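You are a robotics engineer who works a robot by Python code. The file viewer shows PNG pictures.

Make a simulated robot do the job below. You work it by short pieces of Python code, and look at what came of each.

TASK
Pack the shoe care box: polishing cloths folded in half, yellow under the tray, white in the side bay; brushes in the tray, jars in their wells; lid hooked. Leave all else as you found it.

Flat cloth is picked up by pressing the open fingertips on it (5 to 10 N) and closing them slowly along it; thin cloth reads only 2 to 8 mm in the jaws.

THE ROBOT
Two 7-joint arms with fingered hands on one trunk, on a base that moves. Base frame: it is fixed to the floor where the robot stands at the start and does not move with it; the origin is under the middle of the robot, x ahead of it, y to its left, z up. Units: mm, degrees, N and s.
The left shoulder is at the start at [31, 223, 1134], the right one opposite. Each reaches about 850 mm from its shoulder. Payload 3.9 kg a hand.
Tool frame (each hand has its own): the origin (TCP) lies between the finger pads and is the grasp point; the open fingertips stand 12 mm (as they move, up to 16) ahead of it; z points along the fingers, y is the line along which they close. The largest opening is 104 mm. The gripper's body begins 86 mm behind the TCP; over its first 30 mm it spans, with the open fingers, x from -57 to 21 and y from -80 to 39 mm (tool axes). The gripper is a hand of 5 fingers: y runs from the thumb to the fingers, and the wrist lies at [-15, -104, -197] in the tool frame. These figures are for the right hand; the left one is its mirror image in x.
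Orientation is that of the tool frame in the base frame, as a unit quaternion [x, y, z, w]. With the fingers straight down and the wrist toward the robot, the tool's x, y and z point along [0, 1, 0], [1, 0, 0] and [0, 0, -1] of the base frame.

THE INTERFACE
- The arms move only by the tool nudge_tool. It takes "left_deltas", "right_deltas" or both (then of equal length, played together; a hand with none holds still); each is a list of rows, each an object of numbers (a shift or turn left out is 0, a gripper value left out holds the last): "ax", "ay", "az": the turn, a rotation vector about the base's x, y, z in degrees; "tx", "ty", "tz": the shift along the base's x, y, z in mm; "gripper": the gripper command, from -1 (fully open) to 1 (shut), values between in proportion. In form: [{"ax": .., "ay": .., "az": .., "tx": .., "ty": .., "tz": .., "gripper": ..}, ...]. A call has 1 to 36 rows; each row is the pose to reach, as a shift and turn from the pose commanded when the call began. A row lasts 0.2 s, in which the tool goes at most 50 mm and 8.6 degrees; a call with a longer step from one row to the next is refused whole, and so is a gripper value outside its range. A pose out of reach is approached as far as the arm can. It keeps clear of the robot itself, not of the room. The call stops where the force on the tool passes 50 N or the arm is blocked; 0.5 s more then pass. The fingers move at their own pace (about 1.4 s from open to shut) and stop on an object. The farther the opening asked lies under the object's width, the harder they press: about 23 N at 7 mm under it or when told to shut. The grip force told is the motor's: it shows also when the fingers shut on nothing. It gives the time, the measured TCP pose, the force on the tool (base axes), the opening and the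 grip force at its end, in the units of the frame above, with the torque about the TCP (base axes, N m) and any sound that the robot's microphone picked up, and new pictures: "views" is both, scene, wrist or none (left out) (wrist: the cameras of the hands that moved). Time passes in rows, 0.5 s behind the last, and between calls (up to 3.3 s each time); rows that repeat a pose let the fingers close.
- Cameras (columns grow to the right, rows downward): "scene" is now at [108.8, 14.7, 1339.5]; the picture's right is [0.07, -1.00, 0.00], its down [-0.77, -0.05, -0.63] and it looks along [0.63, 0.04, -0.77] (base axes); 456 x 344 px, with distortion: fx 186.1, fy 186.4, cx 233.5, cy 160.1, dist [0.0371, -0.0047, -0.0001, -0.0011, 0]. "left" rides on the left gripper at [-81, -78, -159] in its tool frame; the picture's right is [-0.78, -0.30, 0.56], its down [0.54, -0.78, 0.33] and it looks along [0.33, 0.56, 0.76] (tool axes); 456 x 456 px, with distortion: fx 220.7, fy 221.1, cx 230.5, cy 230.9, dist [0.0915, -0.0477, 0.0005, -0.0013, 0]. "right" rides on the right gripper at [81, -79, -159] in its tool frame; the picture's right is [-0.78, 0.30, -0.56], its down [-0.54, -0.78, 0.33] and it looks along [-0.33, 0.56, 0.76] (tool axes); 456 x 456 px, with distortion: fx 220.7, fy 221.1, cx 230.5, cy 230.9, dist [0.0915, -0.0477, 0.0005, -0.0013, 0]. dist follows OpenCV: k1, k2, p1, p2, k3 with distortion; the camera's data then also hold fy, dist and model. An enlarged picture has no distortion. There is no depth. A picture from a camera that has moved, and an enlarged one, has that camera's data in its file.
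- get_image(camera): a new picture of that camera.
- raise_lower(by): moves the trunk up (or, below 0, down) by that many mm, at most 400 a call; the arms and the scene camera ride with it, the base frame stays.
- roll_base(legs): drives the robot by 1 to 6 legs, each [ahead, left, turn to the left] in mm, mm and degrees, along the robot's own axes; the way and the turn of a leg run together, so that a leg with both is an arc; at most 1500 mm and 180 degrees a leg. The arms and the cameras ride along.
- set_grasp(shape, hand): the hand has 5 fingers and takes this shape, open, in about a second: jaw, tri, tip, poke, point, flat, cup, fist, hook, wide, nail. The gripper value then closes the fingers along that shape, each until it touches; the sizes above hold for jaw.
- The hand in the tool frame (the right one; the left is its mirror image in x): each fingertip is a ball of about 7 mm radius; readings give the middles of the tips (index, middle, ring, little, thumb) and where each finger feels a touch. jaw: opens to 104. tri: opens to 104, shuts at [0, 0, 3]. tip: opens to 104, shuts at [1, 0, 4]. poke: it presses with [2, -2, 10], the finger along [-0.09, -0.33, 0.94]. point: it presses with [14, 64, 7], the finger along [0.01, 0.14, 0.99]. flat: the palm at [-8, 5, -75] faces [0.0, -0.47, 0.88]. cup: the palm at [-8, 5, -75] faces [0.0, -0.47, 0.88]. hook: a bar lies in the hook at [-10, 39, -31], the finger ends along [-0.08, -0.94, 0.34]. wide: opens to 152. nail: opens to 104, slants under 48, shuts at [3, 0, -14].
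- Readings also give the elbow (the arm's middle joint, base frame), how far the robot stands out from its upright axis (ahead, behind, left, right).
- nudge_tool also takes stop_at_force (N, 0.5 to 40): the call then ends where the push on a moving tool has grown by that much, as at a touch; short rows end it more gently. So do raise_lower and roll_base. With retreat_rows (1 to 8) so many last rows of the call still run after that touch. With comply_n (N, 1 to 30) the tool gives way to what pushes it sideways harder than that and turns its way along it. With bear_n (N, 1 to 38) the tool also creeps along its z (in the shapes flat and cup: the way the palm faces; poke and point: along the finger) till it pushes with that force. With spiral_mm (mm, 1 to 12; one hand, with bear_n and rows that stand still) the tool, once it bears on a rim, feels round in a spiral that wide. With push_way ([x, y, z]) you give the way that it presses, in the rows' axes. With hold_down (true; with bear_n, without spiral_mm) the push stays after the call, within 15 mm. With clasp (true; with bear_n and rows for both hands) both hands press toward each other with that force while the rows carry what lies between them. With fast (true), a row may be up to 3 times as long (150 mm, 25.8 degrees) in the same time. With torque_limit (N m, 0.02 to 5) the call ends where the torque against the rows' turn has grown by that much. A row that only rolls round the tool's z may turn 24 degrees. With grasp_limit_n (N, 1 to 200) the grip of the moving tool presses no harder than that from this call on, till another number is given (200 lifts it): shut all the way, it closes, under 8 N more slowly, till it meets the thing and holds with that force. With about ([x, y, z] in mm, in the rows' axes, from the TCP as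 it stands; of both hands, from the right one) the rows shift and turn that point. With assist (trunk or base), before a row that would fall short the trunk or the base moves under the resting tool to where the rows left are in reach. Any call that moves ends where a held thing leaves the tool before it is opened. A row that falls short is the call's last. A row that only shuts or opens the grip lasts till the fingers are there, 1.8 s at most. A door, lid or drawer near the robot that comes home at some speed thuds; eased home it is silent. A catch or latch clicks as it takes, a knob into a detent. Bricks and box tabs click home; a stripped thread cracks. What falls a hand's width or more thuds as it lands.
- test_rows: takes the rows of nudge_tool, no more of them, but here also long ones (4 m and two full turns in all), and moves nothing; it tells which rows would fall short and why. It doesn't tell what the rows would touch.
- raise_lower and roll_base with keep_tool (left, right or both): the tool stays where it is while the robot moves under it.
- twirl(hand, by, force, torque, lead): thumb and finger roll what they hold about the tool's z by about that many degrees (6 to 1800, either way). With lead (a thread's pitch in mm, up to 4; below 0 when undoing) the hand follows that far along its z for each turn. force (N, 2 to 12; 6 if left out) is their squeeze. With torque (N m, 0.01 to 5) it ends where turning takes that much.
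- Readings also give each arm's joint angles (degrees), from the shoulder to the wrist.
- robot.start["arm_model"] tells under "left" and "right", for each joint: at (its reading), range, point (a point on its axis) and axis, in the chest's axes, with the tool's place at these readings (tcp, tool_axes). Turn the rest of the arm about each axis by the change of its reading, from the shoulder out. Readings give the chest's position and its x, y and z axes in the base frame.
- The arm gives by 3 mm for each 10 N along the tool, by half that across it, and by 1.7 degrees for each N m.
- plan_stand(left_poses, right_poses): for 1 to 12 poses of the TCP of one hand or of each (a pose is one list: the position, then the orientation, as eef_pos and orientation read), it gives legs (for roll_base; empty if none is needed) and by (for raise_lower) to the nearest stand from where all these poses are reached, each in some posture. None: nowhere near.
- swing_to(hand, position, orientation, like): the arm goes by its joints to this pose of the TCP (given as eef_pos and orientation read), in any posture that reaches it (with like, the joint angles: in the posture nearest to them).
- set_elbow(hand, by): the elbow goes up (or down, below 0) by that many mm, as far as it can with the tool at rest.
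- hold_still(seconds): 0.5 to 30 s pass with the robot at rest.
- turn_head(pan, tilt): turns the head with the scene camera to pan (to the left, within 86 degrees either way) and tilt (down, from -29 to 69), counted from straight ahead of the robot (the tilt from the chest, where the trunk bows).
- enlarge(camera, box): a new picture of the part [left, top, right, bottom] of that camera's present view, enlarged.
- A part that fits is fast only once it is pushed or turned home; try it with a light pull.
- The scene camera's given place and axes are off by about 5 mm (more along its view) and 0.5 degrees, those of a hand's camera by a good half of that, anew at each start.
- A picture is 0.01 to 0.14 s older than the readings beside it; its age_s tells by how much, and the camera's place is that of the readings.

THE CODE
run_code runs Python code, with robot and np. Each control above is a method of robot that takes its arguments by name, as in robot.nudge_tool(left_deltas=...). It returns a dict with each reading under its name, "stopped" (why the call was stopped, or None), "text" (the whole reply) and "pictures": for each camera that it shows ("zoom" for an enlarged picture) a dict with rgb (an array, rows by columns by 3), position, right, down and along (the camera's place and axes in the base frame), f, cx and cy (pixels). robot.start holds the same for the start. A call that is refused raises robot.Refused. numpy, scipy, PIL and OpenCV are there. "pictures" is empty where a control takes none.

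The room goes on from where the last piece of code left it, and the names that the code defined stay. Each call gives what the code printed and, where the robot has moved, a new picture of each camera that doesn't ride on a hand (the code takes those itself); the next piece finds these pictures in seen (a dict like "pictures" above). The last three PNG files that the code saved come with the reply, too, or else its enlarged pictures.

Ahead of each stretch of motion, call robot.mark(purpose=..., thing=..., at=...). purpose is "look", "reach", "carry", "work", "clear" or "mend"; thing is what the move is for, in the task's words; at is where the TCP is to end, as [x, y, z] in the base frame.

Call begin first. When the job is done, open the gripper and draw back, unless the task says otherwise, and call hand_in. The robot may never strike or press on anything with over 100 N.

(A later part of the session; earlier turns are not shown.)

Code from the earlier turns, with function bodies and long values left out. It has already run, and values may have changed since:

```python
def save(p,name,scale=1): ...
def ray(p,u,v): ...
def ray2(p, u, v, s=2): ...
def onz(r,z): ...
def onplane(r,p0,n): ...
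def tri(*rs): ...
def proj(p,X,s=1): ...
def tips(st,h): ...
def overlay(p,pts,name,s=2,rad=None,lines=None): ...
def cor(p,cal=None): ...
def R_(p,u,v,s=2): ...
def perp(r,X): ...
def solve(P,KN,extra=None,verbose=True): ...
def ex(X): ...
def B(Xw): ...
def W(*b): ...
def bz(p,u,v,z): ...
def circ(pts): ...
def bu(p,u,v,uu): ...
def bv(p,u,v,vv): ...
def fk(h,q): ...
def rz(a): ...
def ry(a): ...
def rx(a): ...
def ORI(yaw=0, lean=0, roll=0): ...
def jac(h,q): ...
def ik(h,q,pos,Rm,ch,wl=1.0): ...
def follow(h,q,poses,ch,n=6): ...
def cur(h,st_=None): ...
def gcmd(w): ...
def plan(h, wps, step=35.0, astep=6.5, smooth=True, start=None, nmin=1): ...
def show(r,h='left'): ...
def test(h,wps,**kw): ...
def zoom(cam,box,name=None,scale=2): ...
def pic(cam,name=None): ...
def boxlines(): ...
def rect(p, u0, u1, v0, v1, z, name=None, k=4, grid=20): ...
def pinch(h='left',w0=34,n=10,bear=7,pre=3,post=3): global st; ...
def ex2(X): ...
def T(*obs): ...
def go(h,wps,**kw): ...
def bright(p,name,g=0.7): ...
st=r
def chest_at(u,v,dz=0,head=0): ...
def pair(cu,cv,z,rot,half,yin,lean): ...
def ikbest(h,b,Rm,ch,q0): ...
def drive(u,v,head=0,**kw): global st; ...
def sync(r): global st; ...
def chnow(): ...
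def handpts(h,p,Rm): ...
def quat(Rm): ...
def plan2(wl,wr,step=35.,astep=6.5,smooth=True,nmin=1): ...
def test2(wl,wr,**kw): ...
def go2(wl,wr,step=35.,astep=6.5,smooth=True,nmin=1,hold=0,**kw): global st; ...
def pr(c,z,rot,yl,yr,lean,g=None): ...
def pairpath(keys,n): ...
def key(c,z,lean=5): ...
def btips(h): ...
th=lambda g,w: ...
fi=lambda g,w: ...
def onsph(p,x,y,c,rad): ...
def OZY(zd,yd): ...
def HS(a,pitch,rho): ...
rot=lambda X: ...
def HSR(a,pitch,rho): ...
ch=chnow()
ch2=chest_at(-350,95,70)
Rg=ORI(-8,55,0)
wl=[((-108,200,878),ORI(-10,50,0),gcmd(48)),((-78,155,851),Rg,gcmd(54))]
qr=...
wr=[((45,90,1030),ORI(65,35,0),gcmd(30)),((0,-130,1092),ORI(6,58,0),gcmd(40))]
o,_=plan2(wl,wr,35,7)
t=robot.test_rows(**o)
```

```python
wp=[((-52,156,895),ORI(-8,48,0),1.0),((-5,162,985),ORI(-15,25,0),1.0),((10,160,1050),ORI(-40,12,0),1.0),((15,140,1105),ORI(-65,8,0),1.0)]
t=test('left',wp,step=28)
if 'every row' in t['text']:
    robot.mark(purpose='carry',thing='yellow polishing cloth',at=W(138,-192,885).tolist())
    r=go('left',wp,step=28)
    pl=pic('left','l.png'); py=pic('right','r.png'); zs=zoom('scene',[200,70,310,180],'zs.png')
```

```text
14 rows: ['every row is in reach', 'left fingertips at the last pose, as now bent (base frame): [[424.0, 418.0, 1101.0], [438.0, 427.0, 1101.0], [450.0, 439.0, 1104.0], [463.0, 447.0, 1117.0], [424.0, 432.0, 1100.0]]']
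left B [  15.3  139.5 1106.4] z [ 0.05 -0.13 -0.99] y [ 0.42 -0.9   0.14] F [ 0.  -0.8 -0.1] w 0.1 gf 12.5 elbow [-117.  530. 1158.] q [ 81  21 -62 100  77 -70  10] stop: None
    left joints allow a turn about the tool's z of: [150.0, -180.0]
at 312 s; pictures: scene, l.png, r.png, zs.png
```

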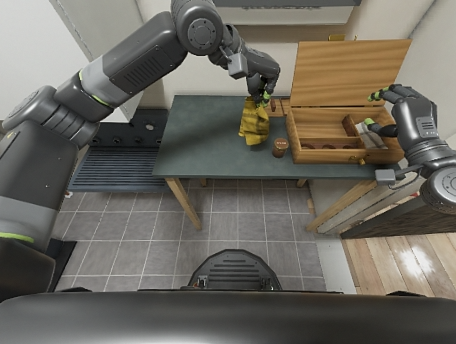

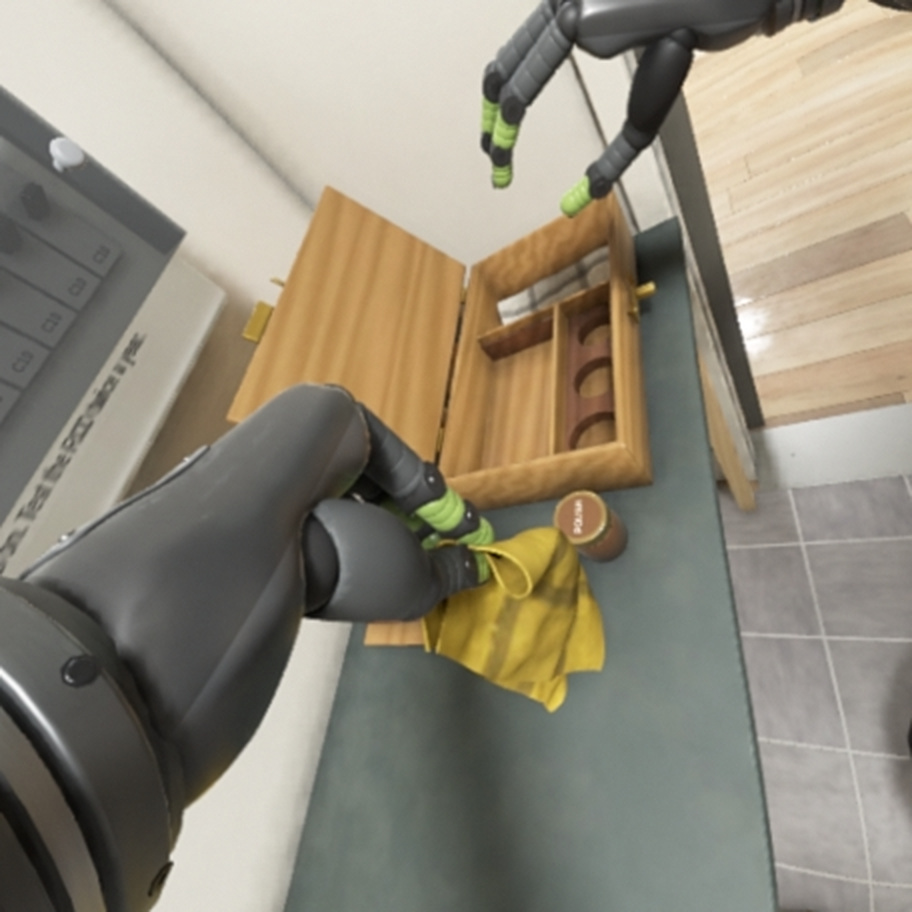

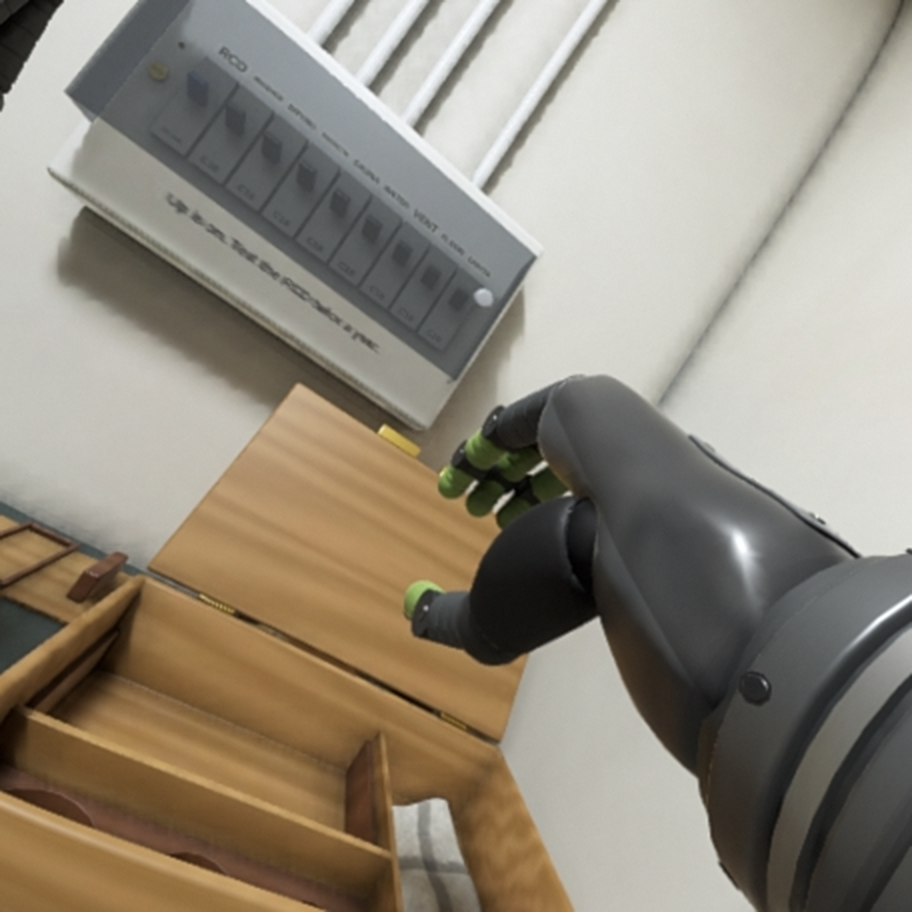

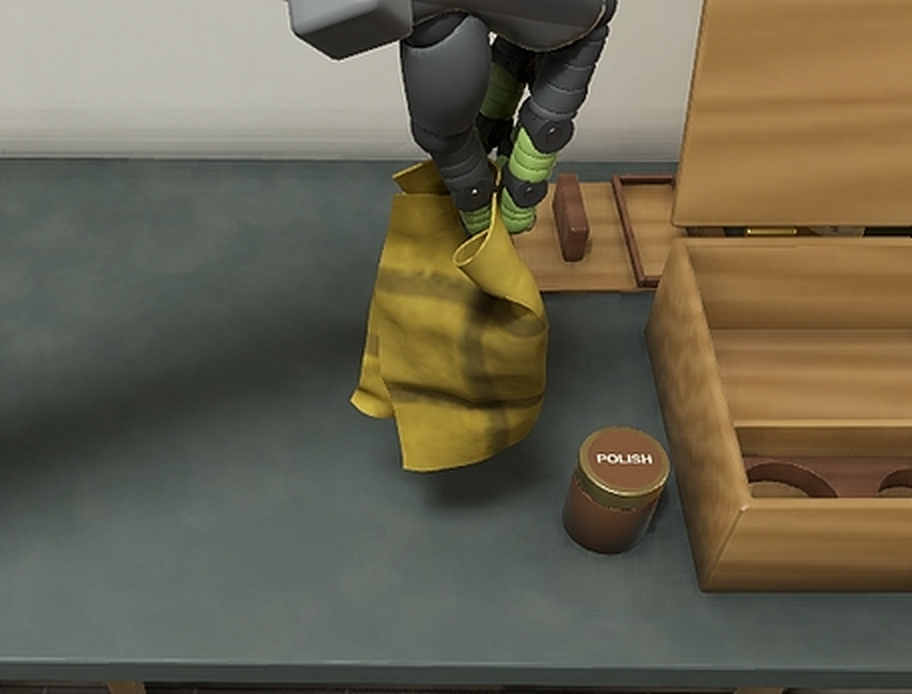

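```python
zl=zoom('left',[195,240,325,370],'zl.png'); zs=zoom('scene',[228,88,280,152],'zs.png')
```

```text
at 312 s; pictures: zl.png, zs.png
```

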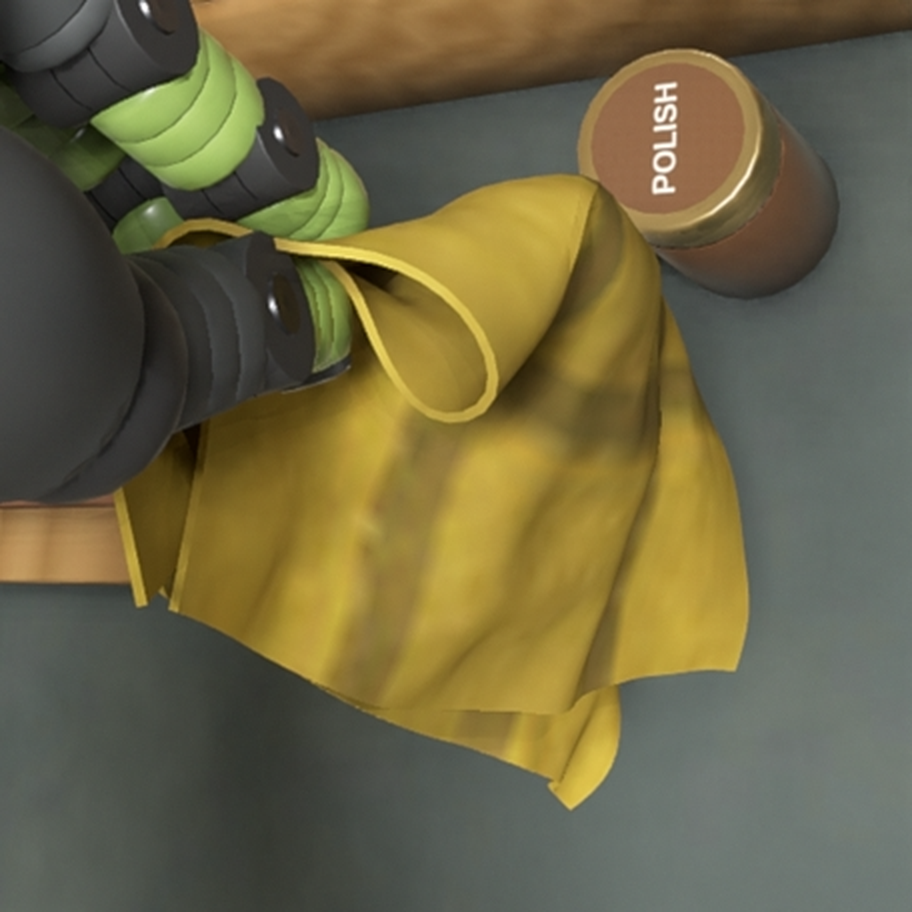

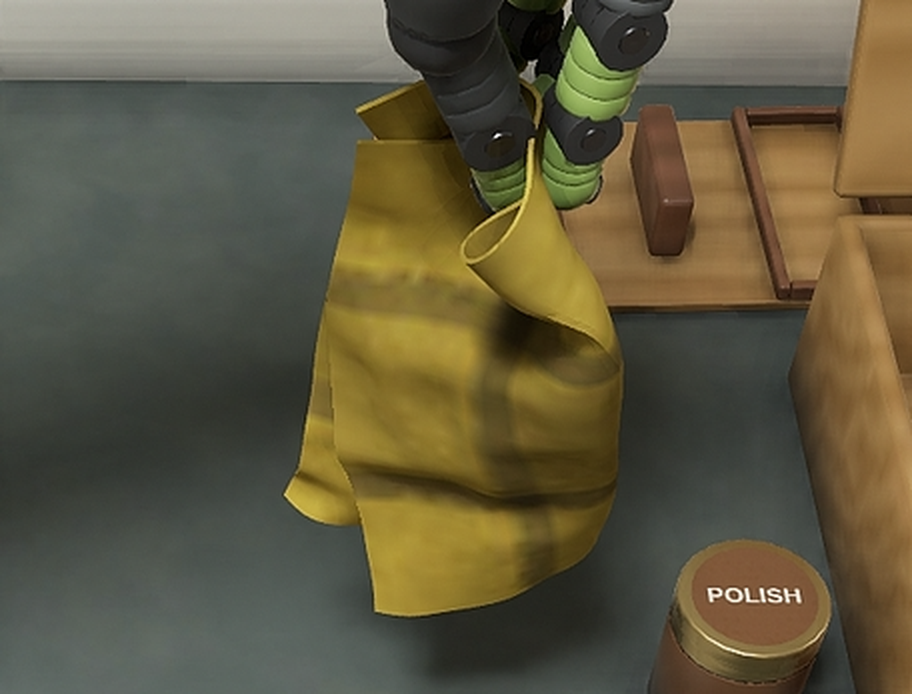

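```python
tc=B(cur('left',st)[0]); print(tc.round())
for n,a_,b_ in [('inner low corner',(737,670),(376,611)),('outer low corner',(571,809),(285,494)),('inner top corner',(175,610),(358,142)),('outer top corner',(142,606),(357,110)),('top fold',(470,418),(466,262)),('fold stripe1',(595,182),(617,365)),('cross1',(470,410),(500,320)),('cross2',(675,400),(520,497)),('edge stripe2',(590,690),(352,487)),('low stripe',(735,470),(535,588))]:
    x,e=T((zl,)+a_,(zs,)+b_); print(n,x,e,(rz(65)@(x-tc)).round())
```

```text
[  15.  139. 1106.]
inner low corner [ 18.9 167.9 934.1] [0.2 0.2] [ -24.   15. -172.]
outer low corner [ 37.5 195.6 964.8] [0.3 0.3] [ -41.   44. -142.]
inner top corner [  20.   182.2 1104. ] [0.2 0.2] [-37.  22.  -2.]
outer top corner [  12.8  183.4 1118.3] [0.2 0.2] [-41.  16.  12.]
top fold [ -12.1  158.8 1096.8] [0.2 0.2] [-29. -17. -10.]
fold stripe1 [ -10.9  119.5 1064.7] [0.1 0.1] [  7. -32. -42.]
cross1 [  10.8  146.8 1057.6] [1.6 1.6] [ -9.  -1. -49.]
cross2 [   3.2  133.9 1002.6] [0.3 0.3] [  -0.  -13. -104.]
edge stripe2 [ 28.3 177.1 978.3] [0.2 0.2] [ -29.   28. -128.]
low stripe [ 13.5 128.4 950.6] [5.4 5.4] [   9.   -6. -156.]
at 312 s; pictures: none, as the robot has not moved
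```

```python
robot.mark(purpose='carry',thing='yellow polishing cloth',at=W(136,-192,885).tolist())
r=drive(-355,100,0); print(st['stands out'])
pl=pic('left','l.png'); py=pic('right','r.png')
```

```text
base [-360.73  101.97    0.  ] -0.04999999999999982
left B [ 101.6   33.6 1104.2] z [ 0.05 -0.13 -0.99] y [ 0.42 -0.9   0.14] F [ 0.3 -0.4 -0.6] w 0.1 gf 12.5 elbow [ -31.  423. 1158.] q [ 81  21 -62 100  77 -70  10] stop: None
right B [  86.2 -234.8 1091.7] z [ 0.84  0.09 -0.53] y [0.53 0.05 0.85] F [ 0.4 -0.1  0.4] w 39.8 gf 0.0 elbow [-360. -454. 1192.] q [  98   97 -121  137  -44  -42  120] stop: None
[518.0, 355.0, 394.0, 622.0]
at 314 s; pictures: scene, l.png, r.png
```

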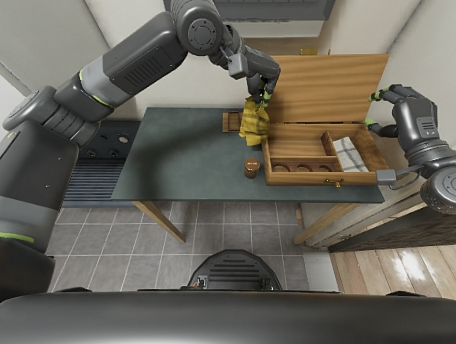

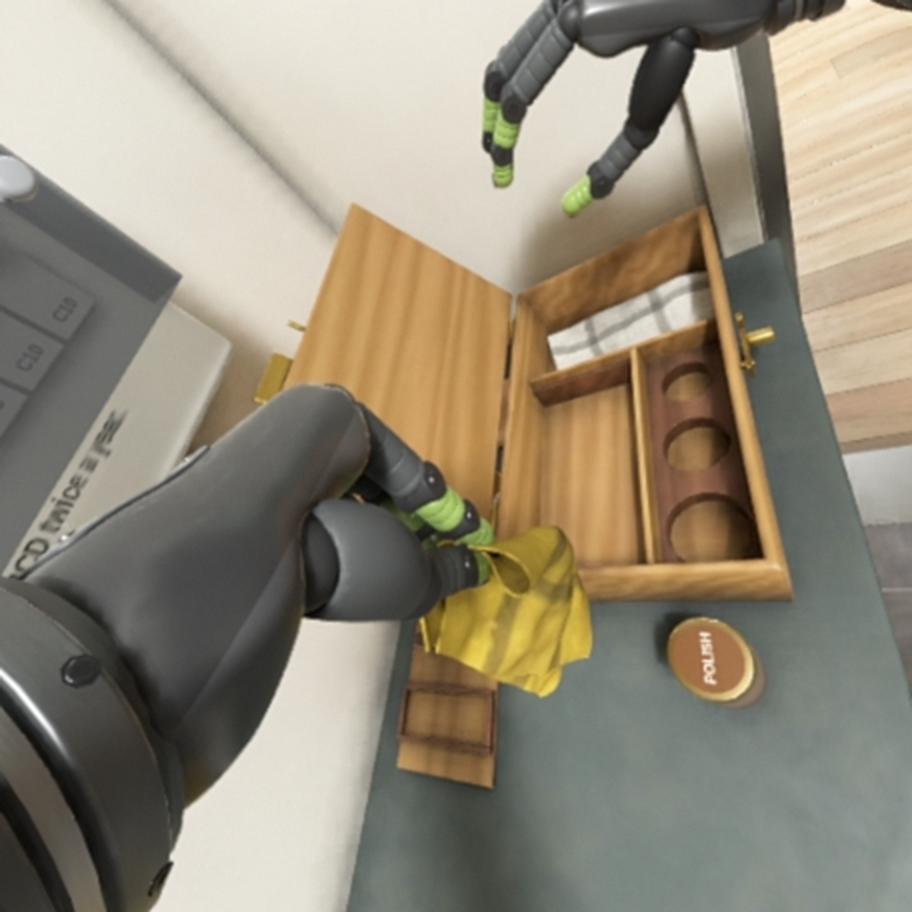

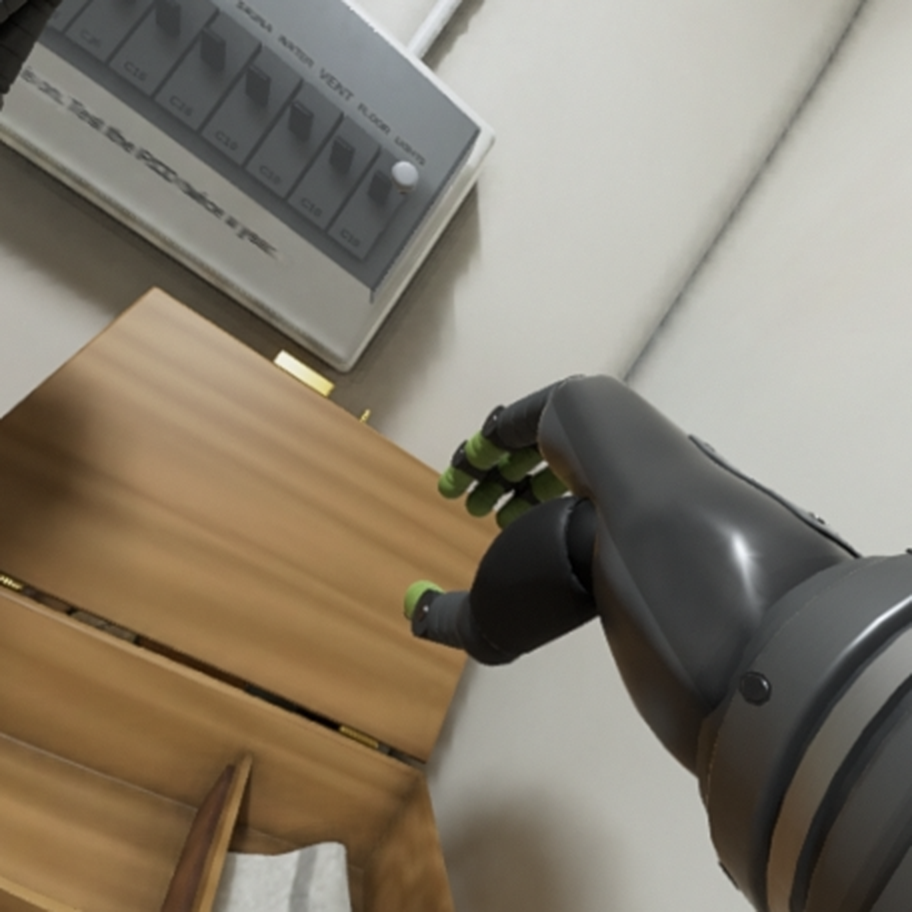

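```python
wp=[((124,52,1072),ORI(-98,5,0),1.0),((130,38,1040),ORI(-104,4,0),1.0),((130,-22,1015),ORI(-98,5,0),1.0),((131,-85,985),ORI(-90,6,0),1.0)]
t=test('left',wp+[((134,-160,935),ORI(-90,8,0),1.0),((135,-192,885),ORI(-90,12,0),1.0),((135,-208,900),ORI(-90,20,0),1.0)],step=20)
if 'every row' in t['text']:
    r=go('left',wp,step=18)
    pl=pic('left','l.png'); zs=zoom('scene',[230,90,350,200],'zs.png'); py=pic('right','r.png')
```

```text
23 rows: ['left hand would fall short: row 22, 23 (row 22: joint 2 at its end (1 is at the shoulder); short by 10.0 mm and 2.0 degrees; the last pose is in reach with the trunk moved by -150.0 mm; with assist the robot looks for a place from which the rows are in reach)', 'left fingertips at the last pose, as now bent (base frame): [[572.0, 87.0, 898.0], [590.0, 88.0, 897.0], [606.0, 94.0, 900.0], [621.0, 98.0, 913.0], [580.0, 97.0, 895.0]]']
at 316 s; pictures: scene
```

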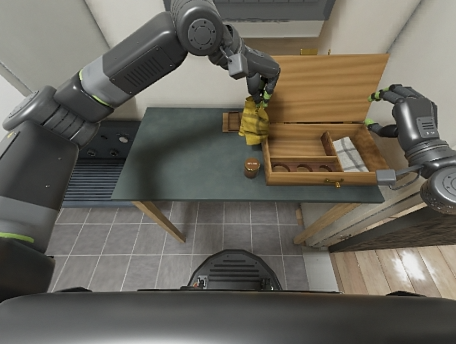

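```python
wp=[((124,52,1072),ORI(-98,5,0),1.0),((130,38,1040),ORI(-104,4,2),1.0),((131,-22,1015),ORI(-98,5,3),1.0),((132,-85,985),ORI(-90,6,5),1.0)]
t=test('left',wp+[((135,-160,935),ORI(-88,9,7),1.0),((136,-194,885),ORI(-87,13,8),1.0),((136,-210,898),ORI(-87,21,8),1.0)],step=20)
if 'every row' in t['text']:
    r=go('left',wp,step=18)
    pl=pic('left','l.png'); zs=zoom('scene',[230,90,350,200],'zs.png'); py=pic('right','r.png')
```

```text
23 rows: ['every row is in reach', 'left fingertips at the last pose, as now bent (base frame): [[574.0, 85.0, 896.0], [591.0, 88.0, 897.0], [607.0, 95.0, 902.0], [619.0, 101.0, 917.0], [581.0, 96.0, 893.0]]']
left B [131.5 -84.  986.6] z [ 0.09 -0.11 -0.99] y [-0.   -0.99  0.11] F [-0.5  0.9 -0.3] w 0.1 gf 12.1 elbow [ -26.  300. 1116.] q [ 73  -1 -68  68  81 -62 -32] stop: None
    left joints allow a turn about the tool's z of: [40.0, -130.0]
at 320 s; pictures: scene, l.png, zs.png, r.png
```

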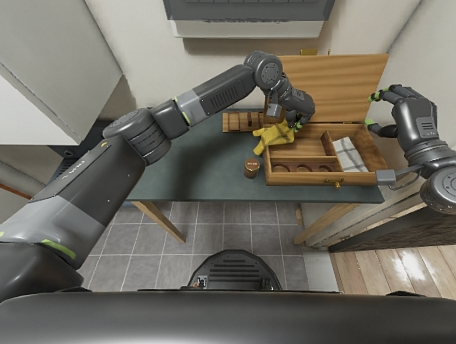

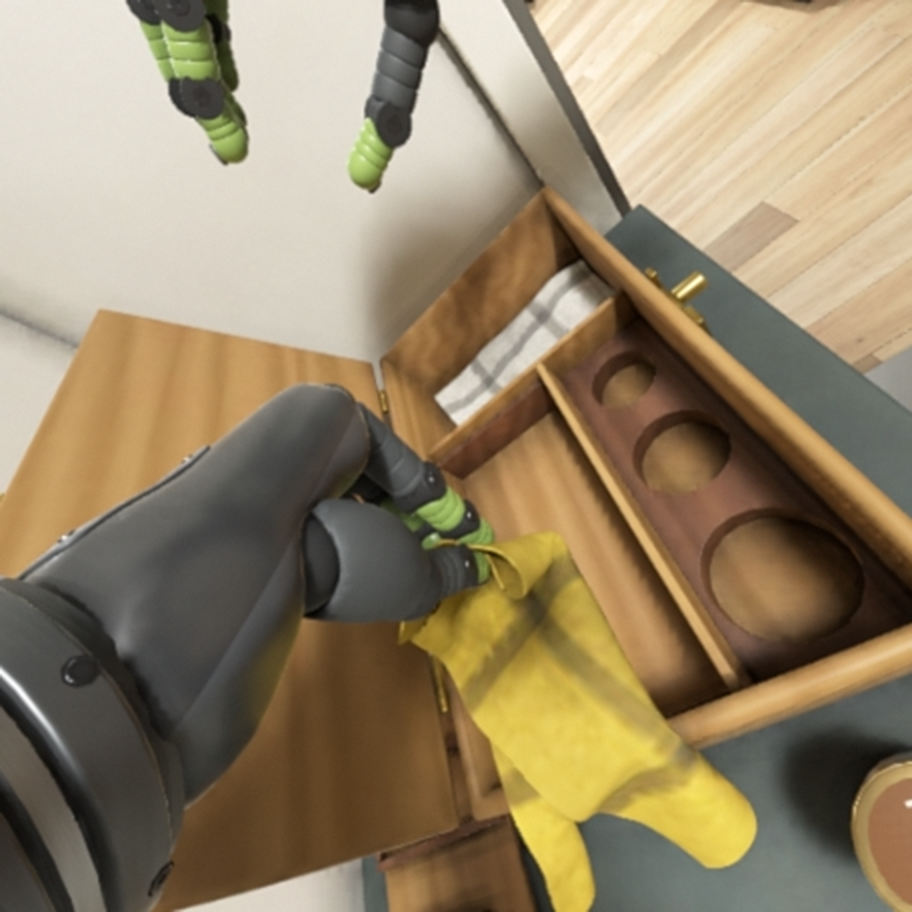

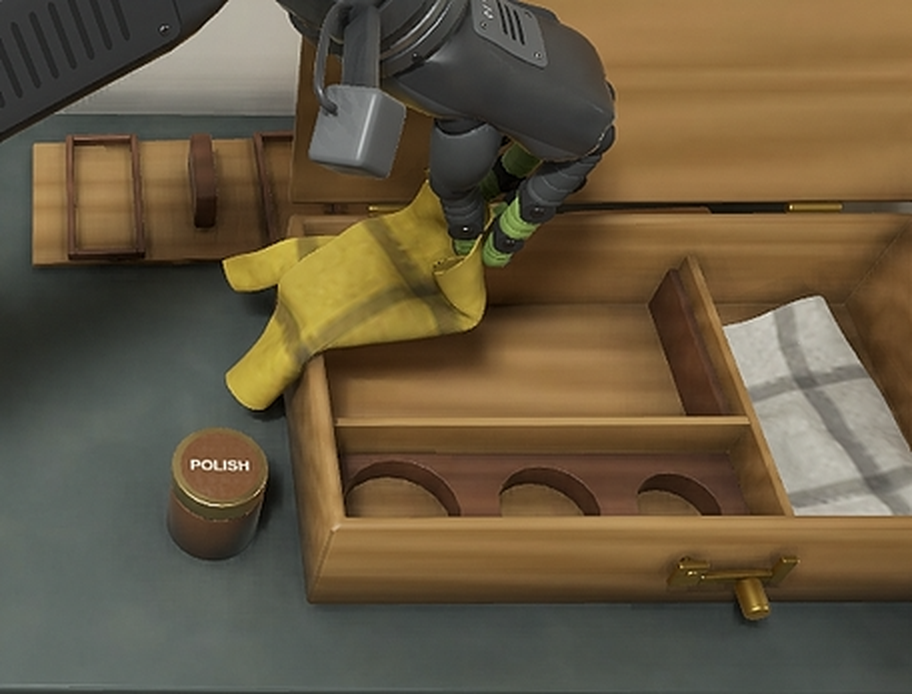

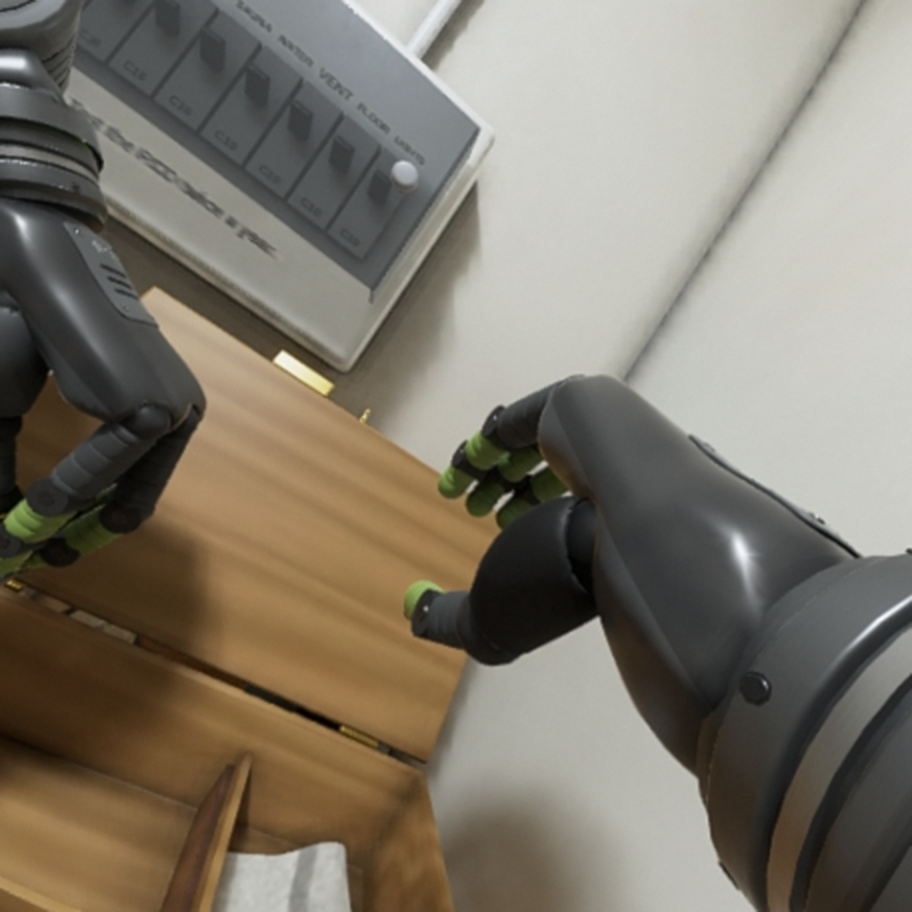

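```python
zl=zoom('left',[200,256,400,456],'zl.png'); zs=zoom('scene',[246,112,304,164],'zs.png')
```

```text
at 320 s; pictures: zl.png, zs.png
```

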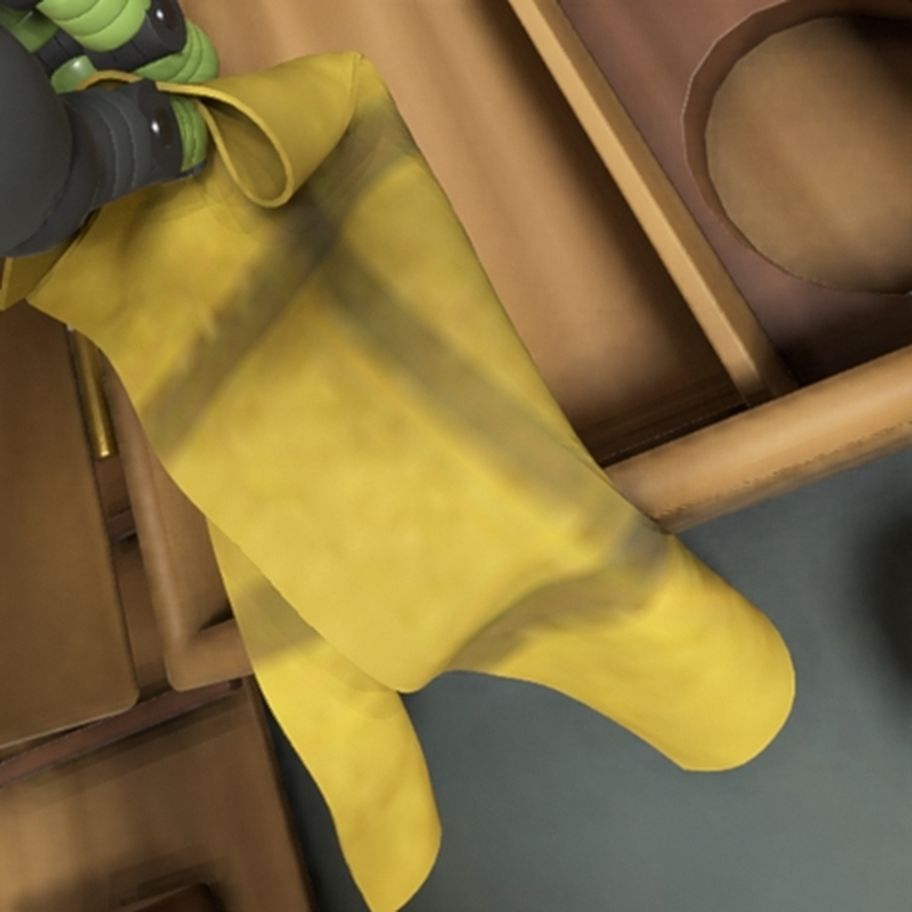

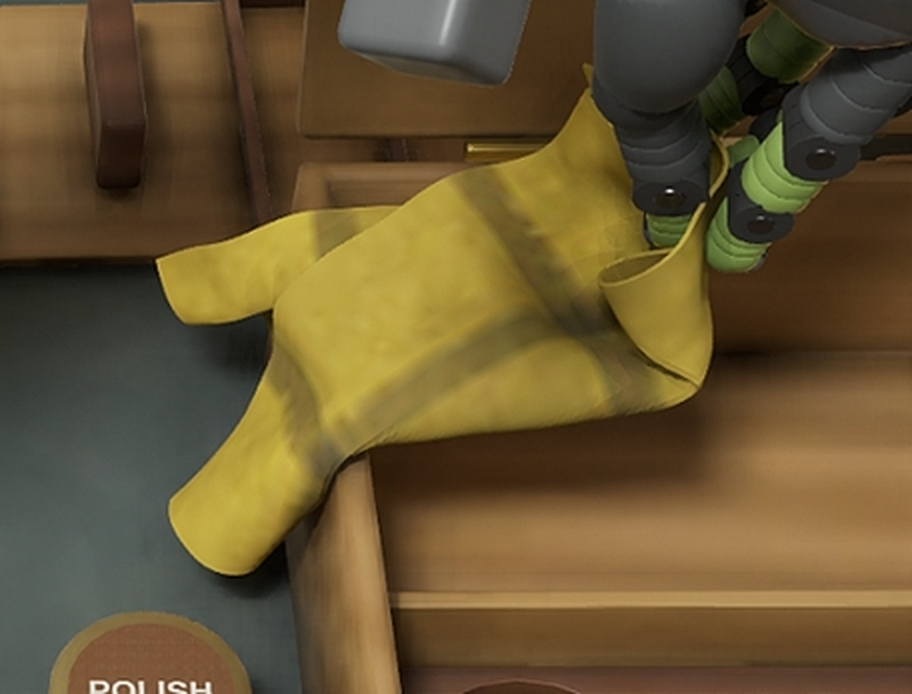

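```python
wp=[((128,-80,1050),ORI(-100,4,4),1.0),((126,-70,1095),ORI(-122,0,4),1.0),((126,-66,1070),ORI(-142,-4,4),1.0)]
t=test('left',wp+[((126,-50,1020),ORI(-142,-4,4),1.0),((130,-90,985),ORI(-130,0,5),1.0),((135,-160,935),ORI(-100,7,7),1.0),((136,-194,885),ORI(-87,13,8),1.0)],step=22)
follow('left',st['left_joint angles'],[('a',w[0],w[1]) for w in wp],chnow())
if 'every row' in t['text']:
    robot.mark(purpose='mend',thing='yellow polishing cloth',at=W(126,-66,1070).tolist())
    r=go('left',wp,step=22)
    pl=pic('left','l.png'); zs=zoom('scene',[240,85,330,175],'zs.png'); py=pic('right','r.png')
```

```text
22 rows: ['every row is in reach', 'left fingertips at the last pose, as now bent (base frame): [[573.0, 100.0, 880.0], [590.0, 103.0, 882.0], [606.0, 110.0, 887.0], [619.0, 113.0, 902.0], [580.0, 111.0, 879.0]]']
a          err   0.0 q [ 80  -2 -64  65  90 -74 -40] elbow [ -17.  282. 1153.] wrist [ 140.   38. 1241.]
a          err   0.0 q [ 89 -10 -60  46 100 -91 -66] elbow [ -20.  238. 1203.] wrist [ 174.   24. 1293.]
a          err   0.0 q [  92  -19  -65   27  103 -101  -93] elbow [ -35.  190. 1222.] wrist [ 192.   -3. 1275.]
left B [ 123.   -65.4 1076.3] z [ 0.1  -0.01 -1.  ] y [-0.76 -0.65 -0.07] F [ 0.1 -0.6  0.3] w 0.1 gf 12.0 elbow [ -50.  173. 1245.] q [ 98 -23 -88  17 126 -97 -96] stop: None
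    left hand out of reach, approached as far as the arm can: row 10 (row 10: joint 2 at its end (1 is at the shoulder); short by 5.0 mm and 3.0 degrees)
    left joints allow a turn about the tool's z of: [0.0, -110.0]
at 324 s; pictures: scene, l.png, zs.png, r.png
```

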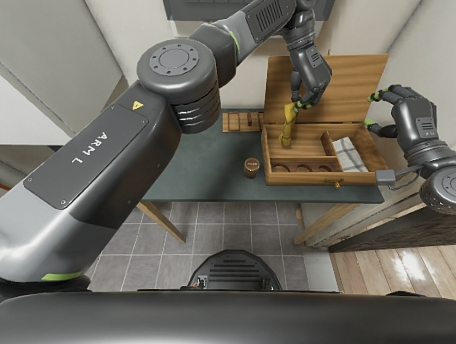

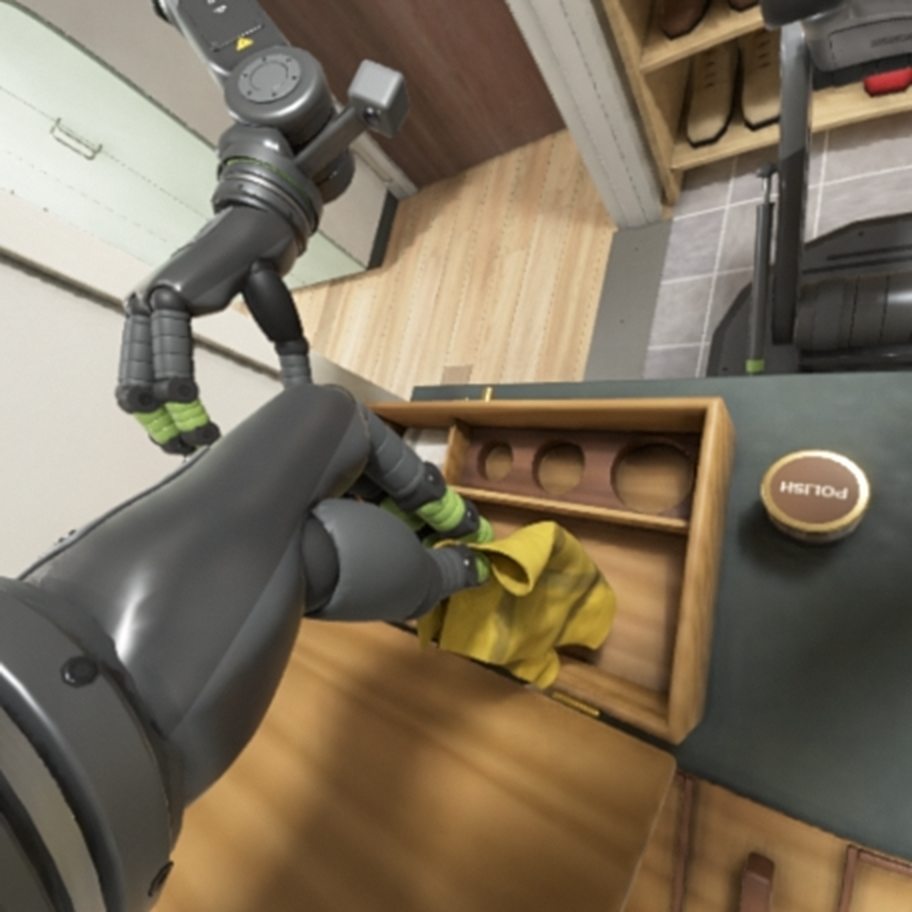

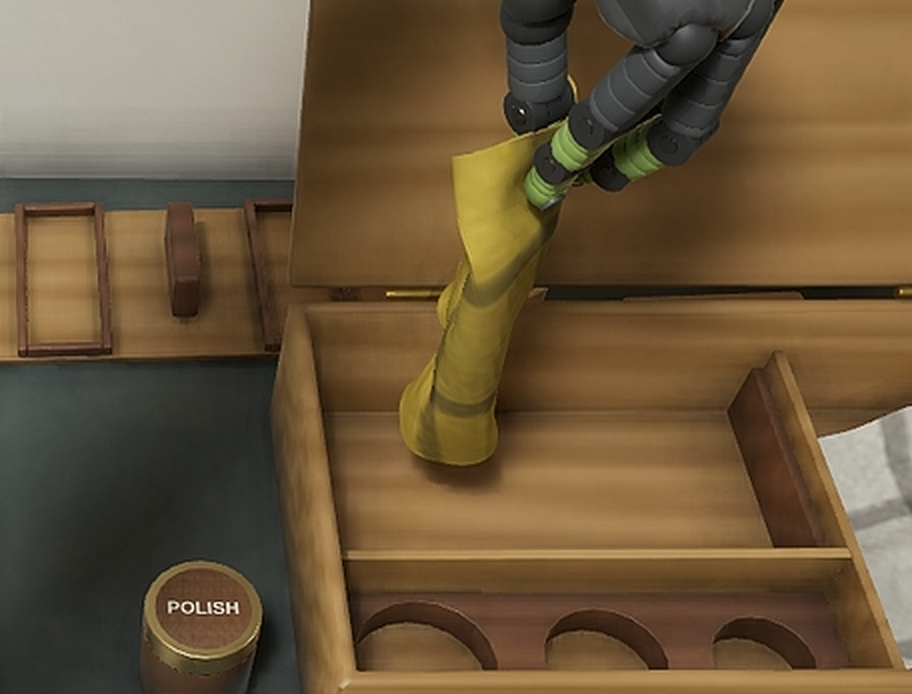

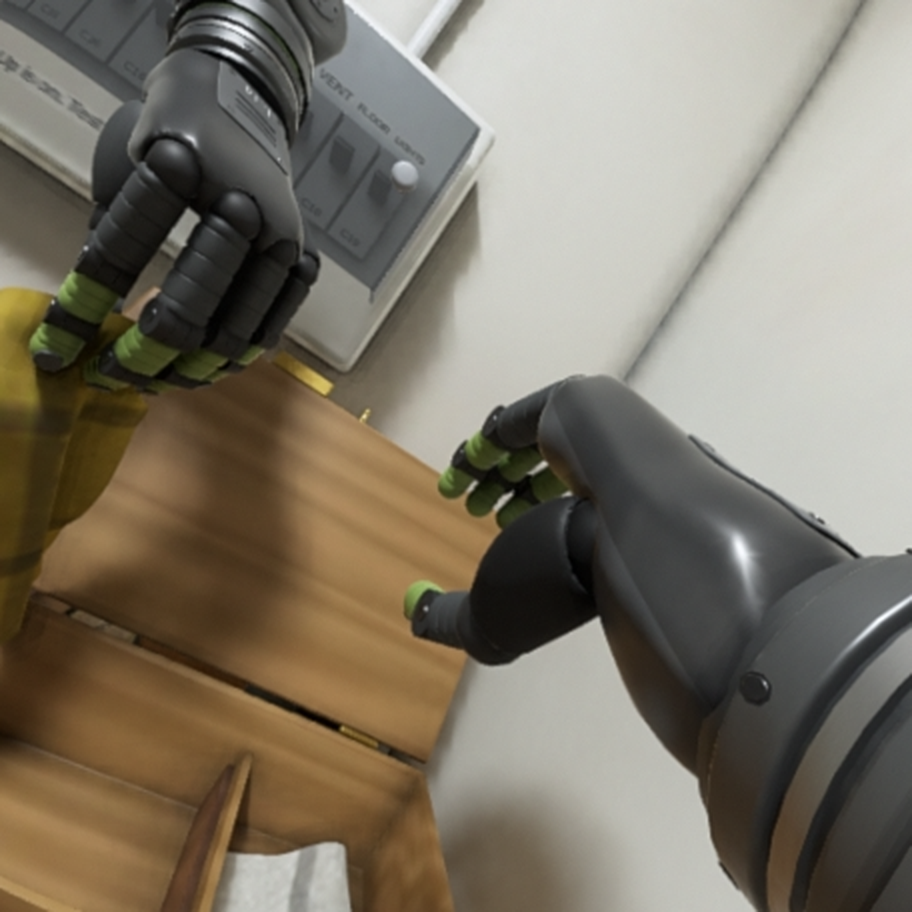

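```python
zl=zoom('left',[200,240,320,360],'zl.png'); zs=zoom('scene',[268,96,312,152],'zs.png')
```

```text
at 324 s; pictures: zl.png, zs.png
```

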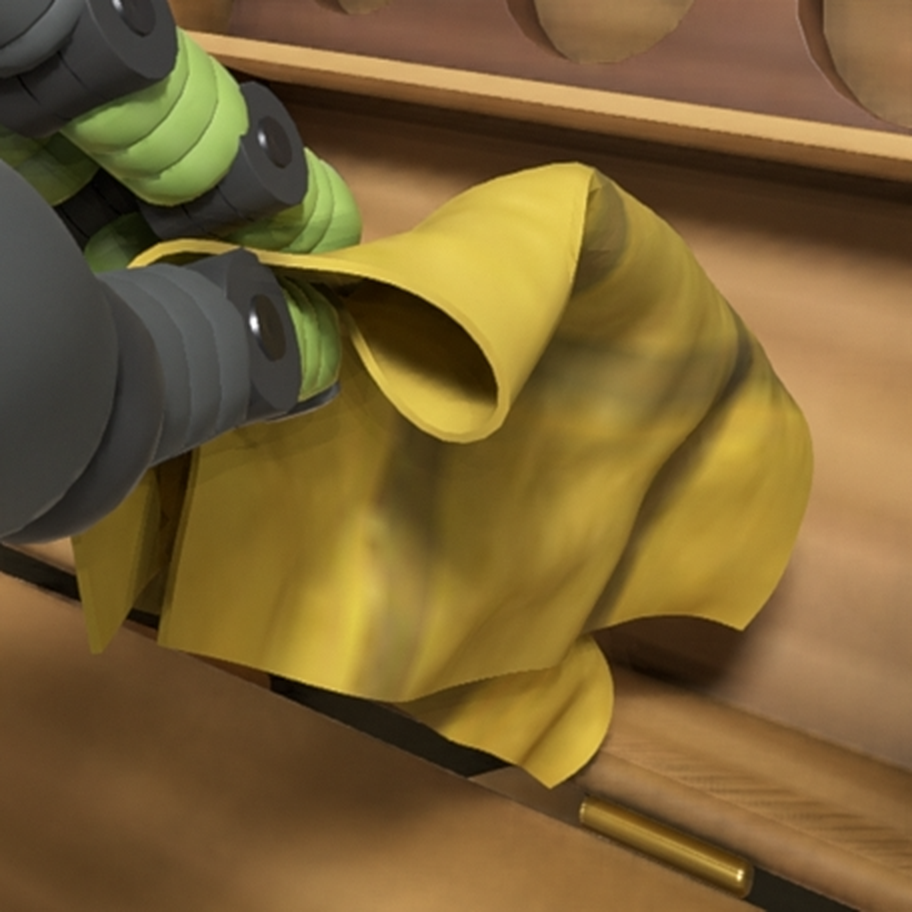

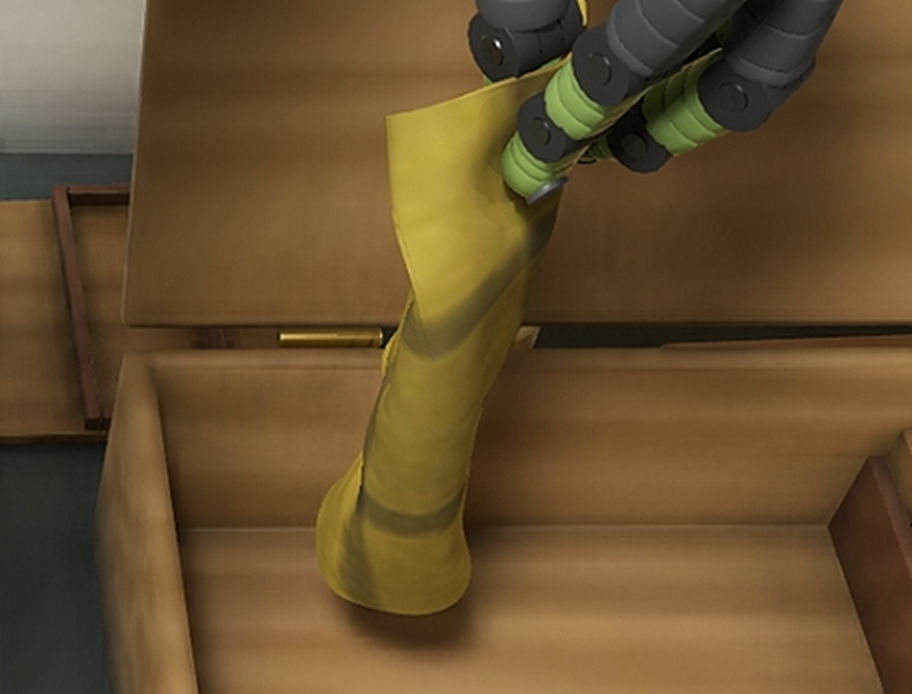

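```python
tc=B(cur('left',st)[0])
print('inner',onsph(zl,745,628,tc,175),'outer',onsph(zl,552,787,tc,152))
for a_,b_ in [((790,560),(318,540)),((812,470),(335,590)),((805,425),(365,607)),((590,185),(425,350)),((740,350),(385,515)),((612,700),(385,365))]:
    print(a_,b_,T((zl,)+a_,(zs,)+b_))
zr=zoom('right',[0,130,120,340],'zr.png')
```

```text
inner (array([ 119.,   41., 1215.]), array([172., -61., 908.]), np.float64(61.8)) outer (array([ 127.,   30., 1194.]), array([201., -75., 946.]), np.float64(59.9))
(790, 560) (318, 540) (array([159.7, -57.2, 896.9]), array([1.1, 1.1]))
(812, 470) (335, 590) (array([142.7, -58.6, 894.5]), array([0.7, 0.7]))
(805, 425) (365, 607) (array([134.8, -63.3, 896.1]), array([3., 3.]))
(590, 185) (425, 350) (array([ 104.4,  -48.4, 1029.1]), array([1.7, 1.7]))
(740, 350) (385, 515) (array([122.6, -56.9, 949.9]), array([1.2, 1.2]))
(612, 700) (385, 365) (array([185.3, -69.2, 941.7]), array([0.3, 0.3]))
at 324 s; pictures: zr.png
```

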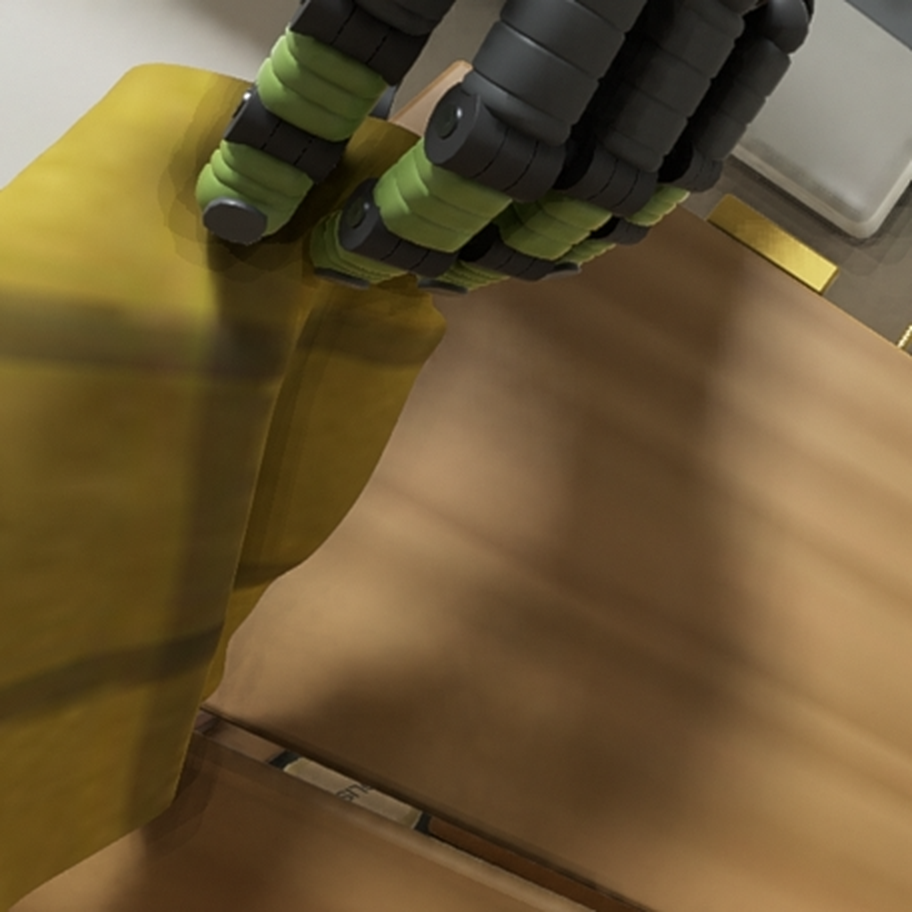

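```python
wp=[((88,-34,1062),ORI(-148,-4,4),1.0),((86,-33,1036),ORI(-148,-4,4),1.0),((92,-58,1012),ORI(-142,-2,4),1.0),((108,-105,975),ORI(-122,3,5),1.0),((126,-155,932),ORI(-100,8,7),1.0),((134,-186,892),ORI(-88,12,8),1.0)]
t=test('left',wp,step=16,astep=6)
if 'every row' in t['text']:
    robot.mark(purpose='carry',thing='yellow polishing cloth',at=W(134,-186,892).tolist())
    r=go('left',wp,step=16,astep=6)
    pl=pic('left','l.png'); zs=zoom('scene',[255,105,355,190],'zs.png'); py=pic('right','r.png')
```

```text
19 rows: ['every row is in reach', 'left fingertips at the last pose, as now bent (base frame): [[572.0, 108.0, 886.0], [590.0, 111.0, 888.0], [606.0, 117.0, 893.0], [618.0, 120.0, 909.0], [580.0, 119.0, 886.0]]']
left B [ 134.1 -185.6  890.1] z [ 0.14 -0.2  -0.97] y [ 0.04 -0.98  0.21] F [0.5 0.2 0. ] w 0.1 gf 12.1 elbow [ -40.  209. 1122.] q [ 76 -16 -95  44 105 -34 -43] stop: None
    left joints allow a turn about the tool's z of: [10.0, 0.0]
at 329 s; pictures: scene, l.png, zs.png, r.png
```

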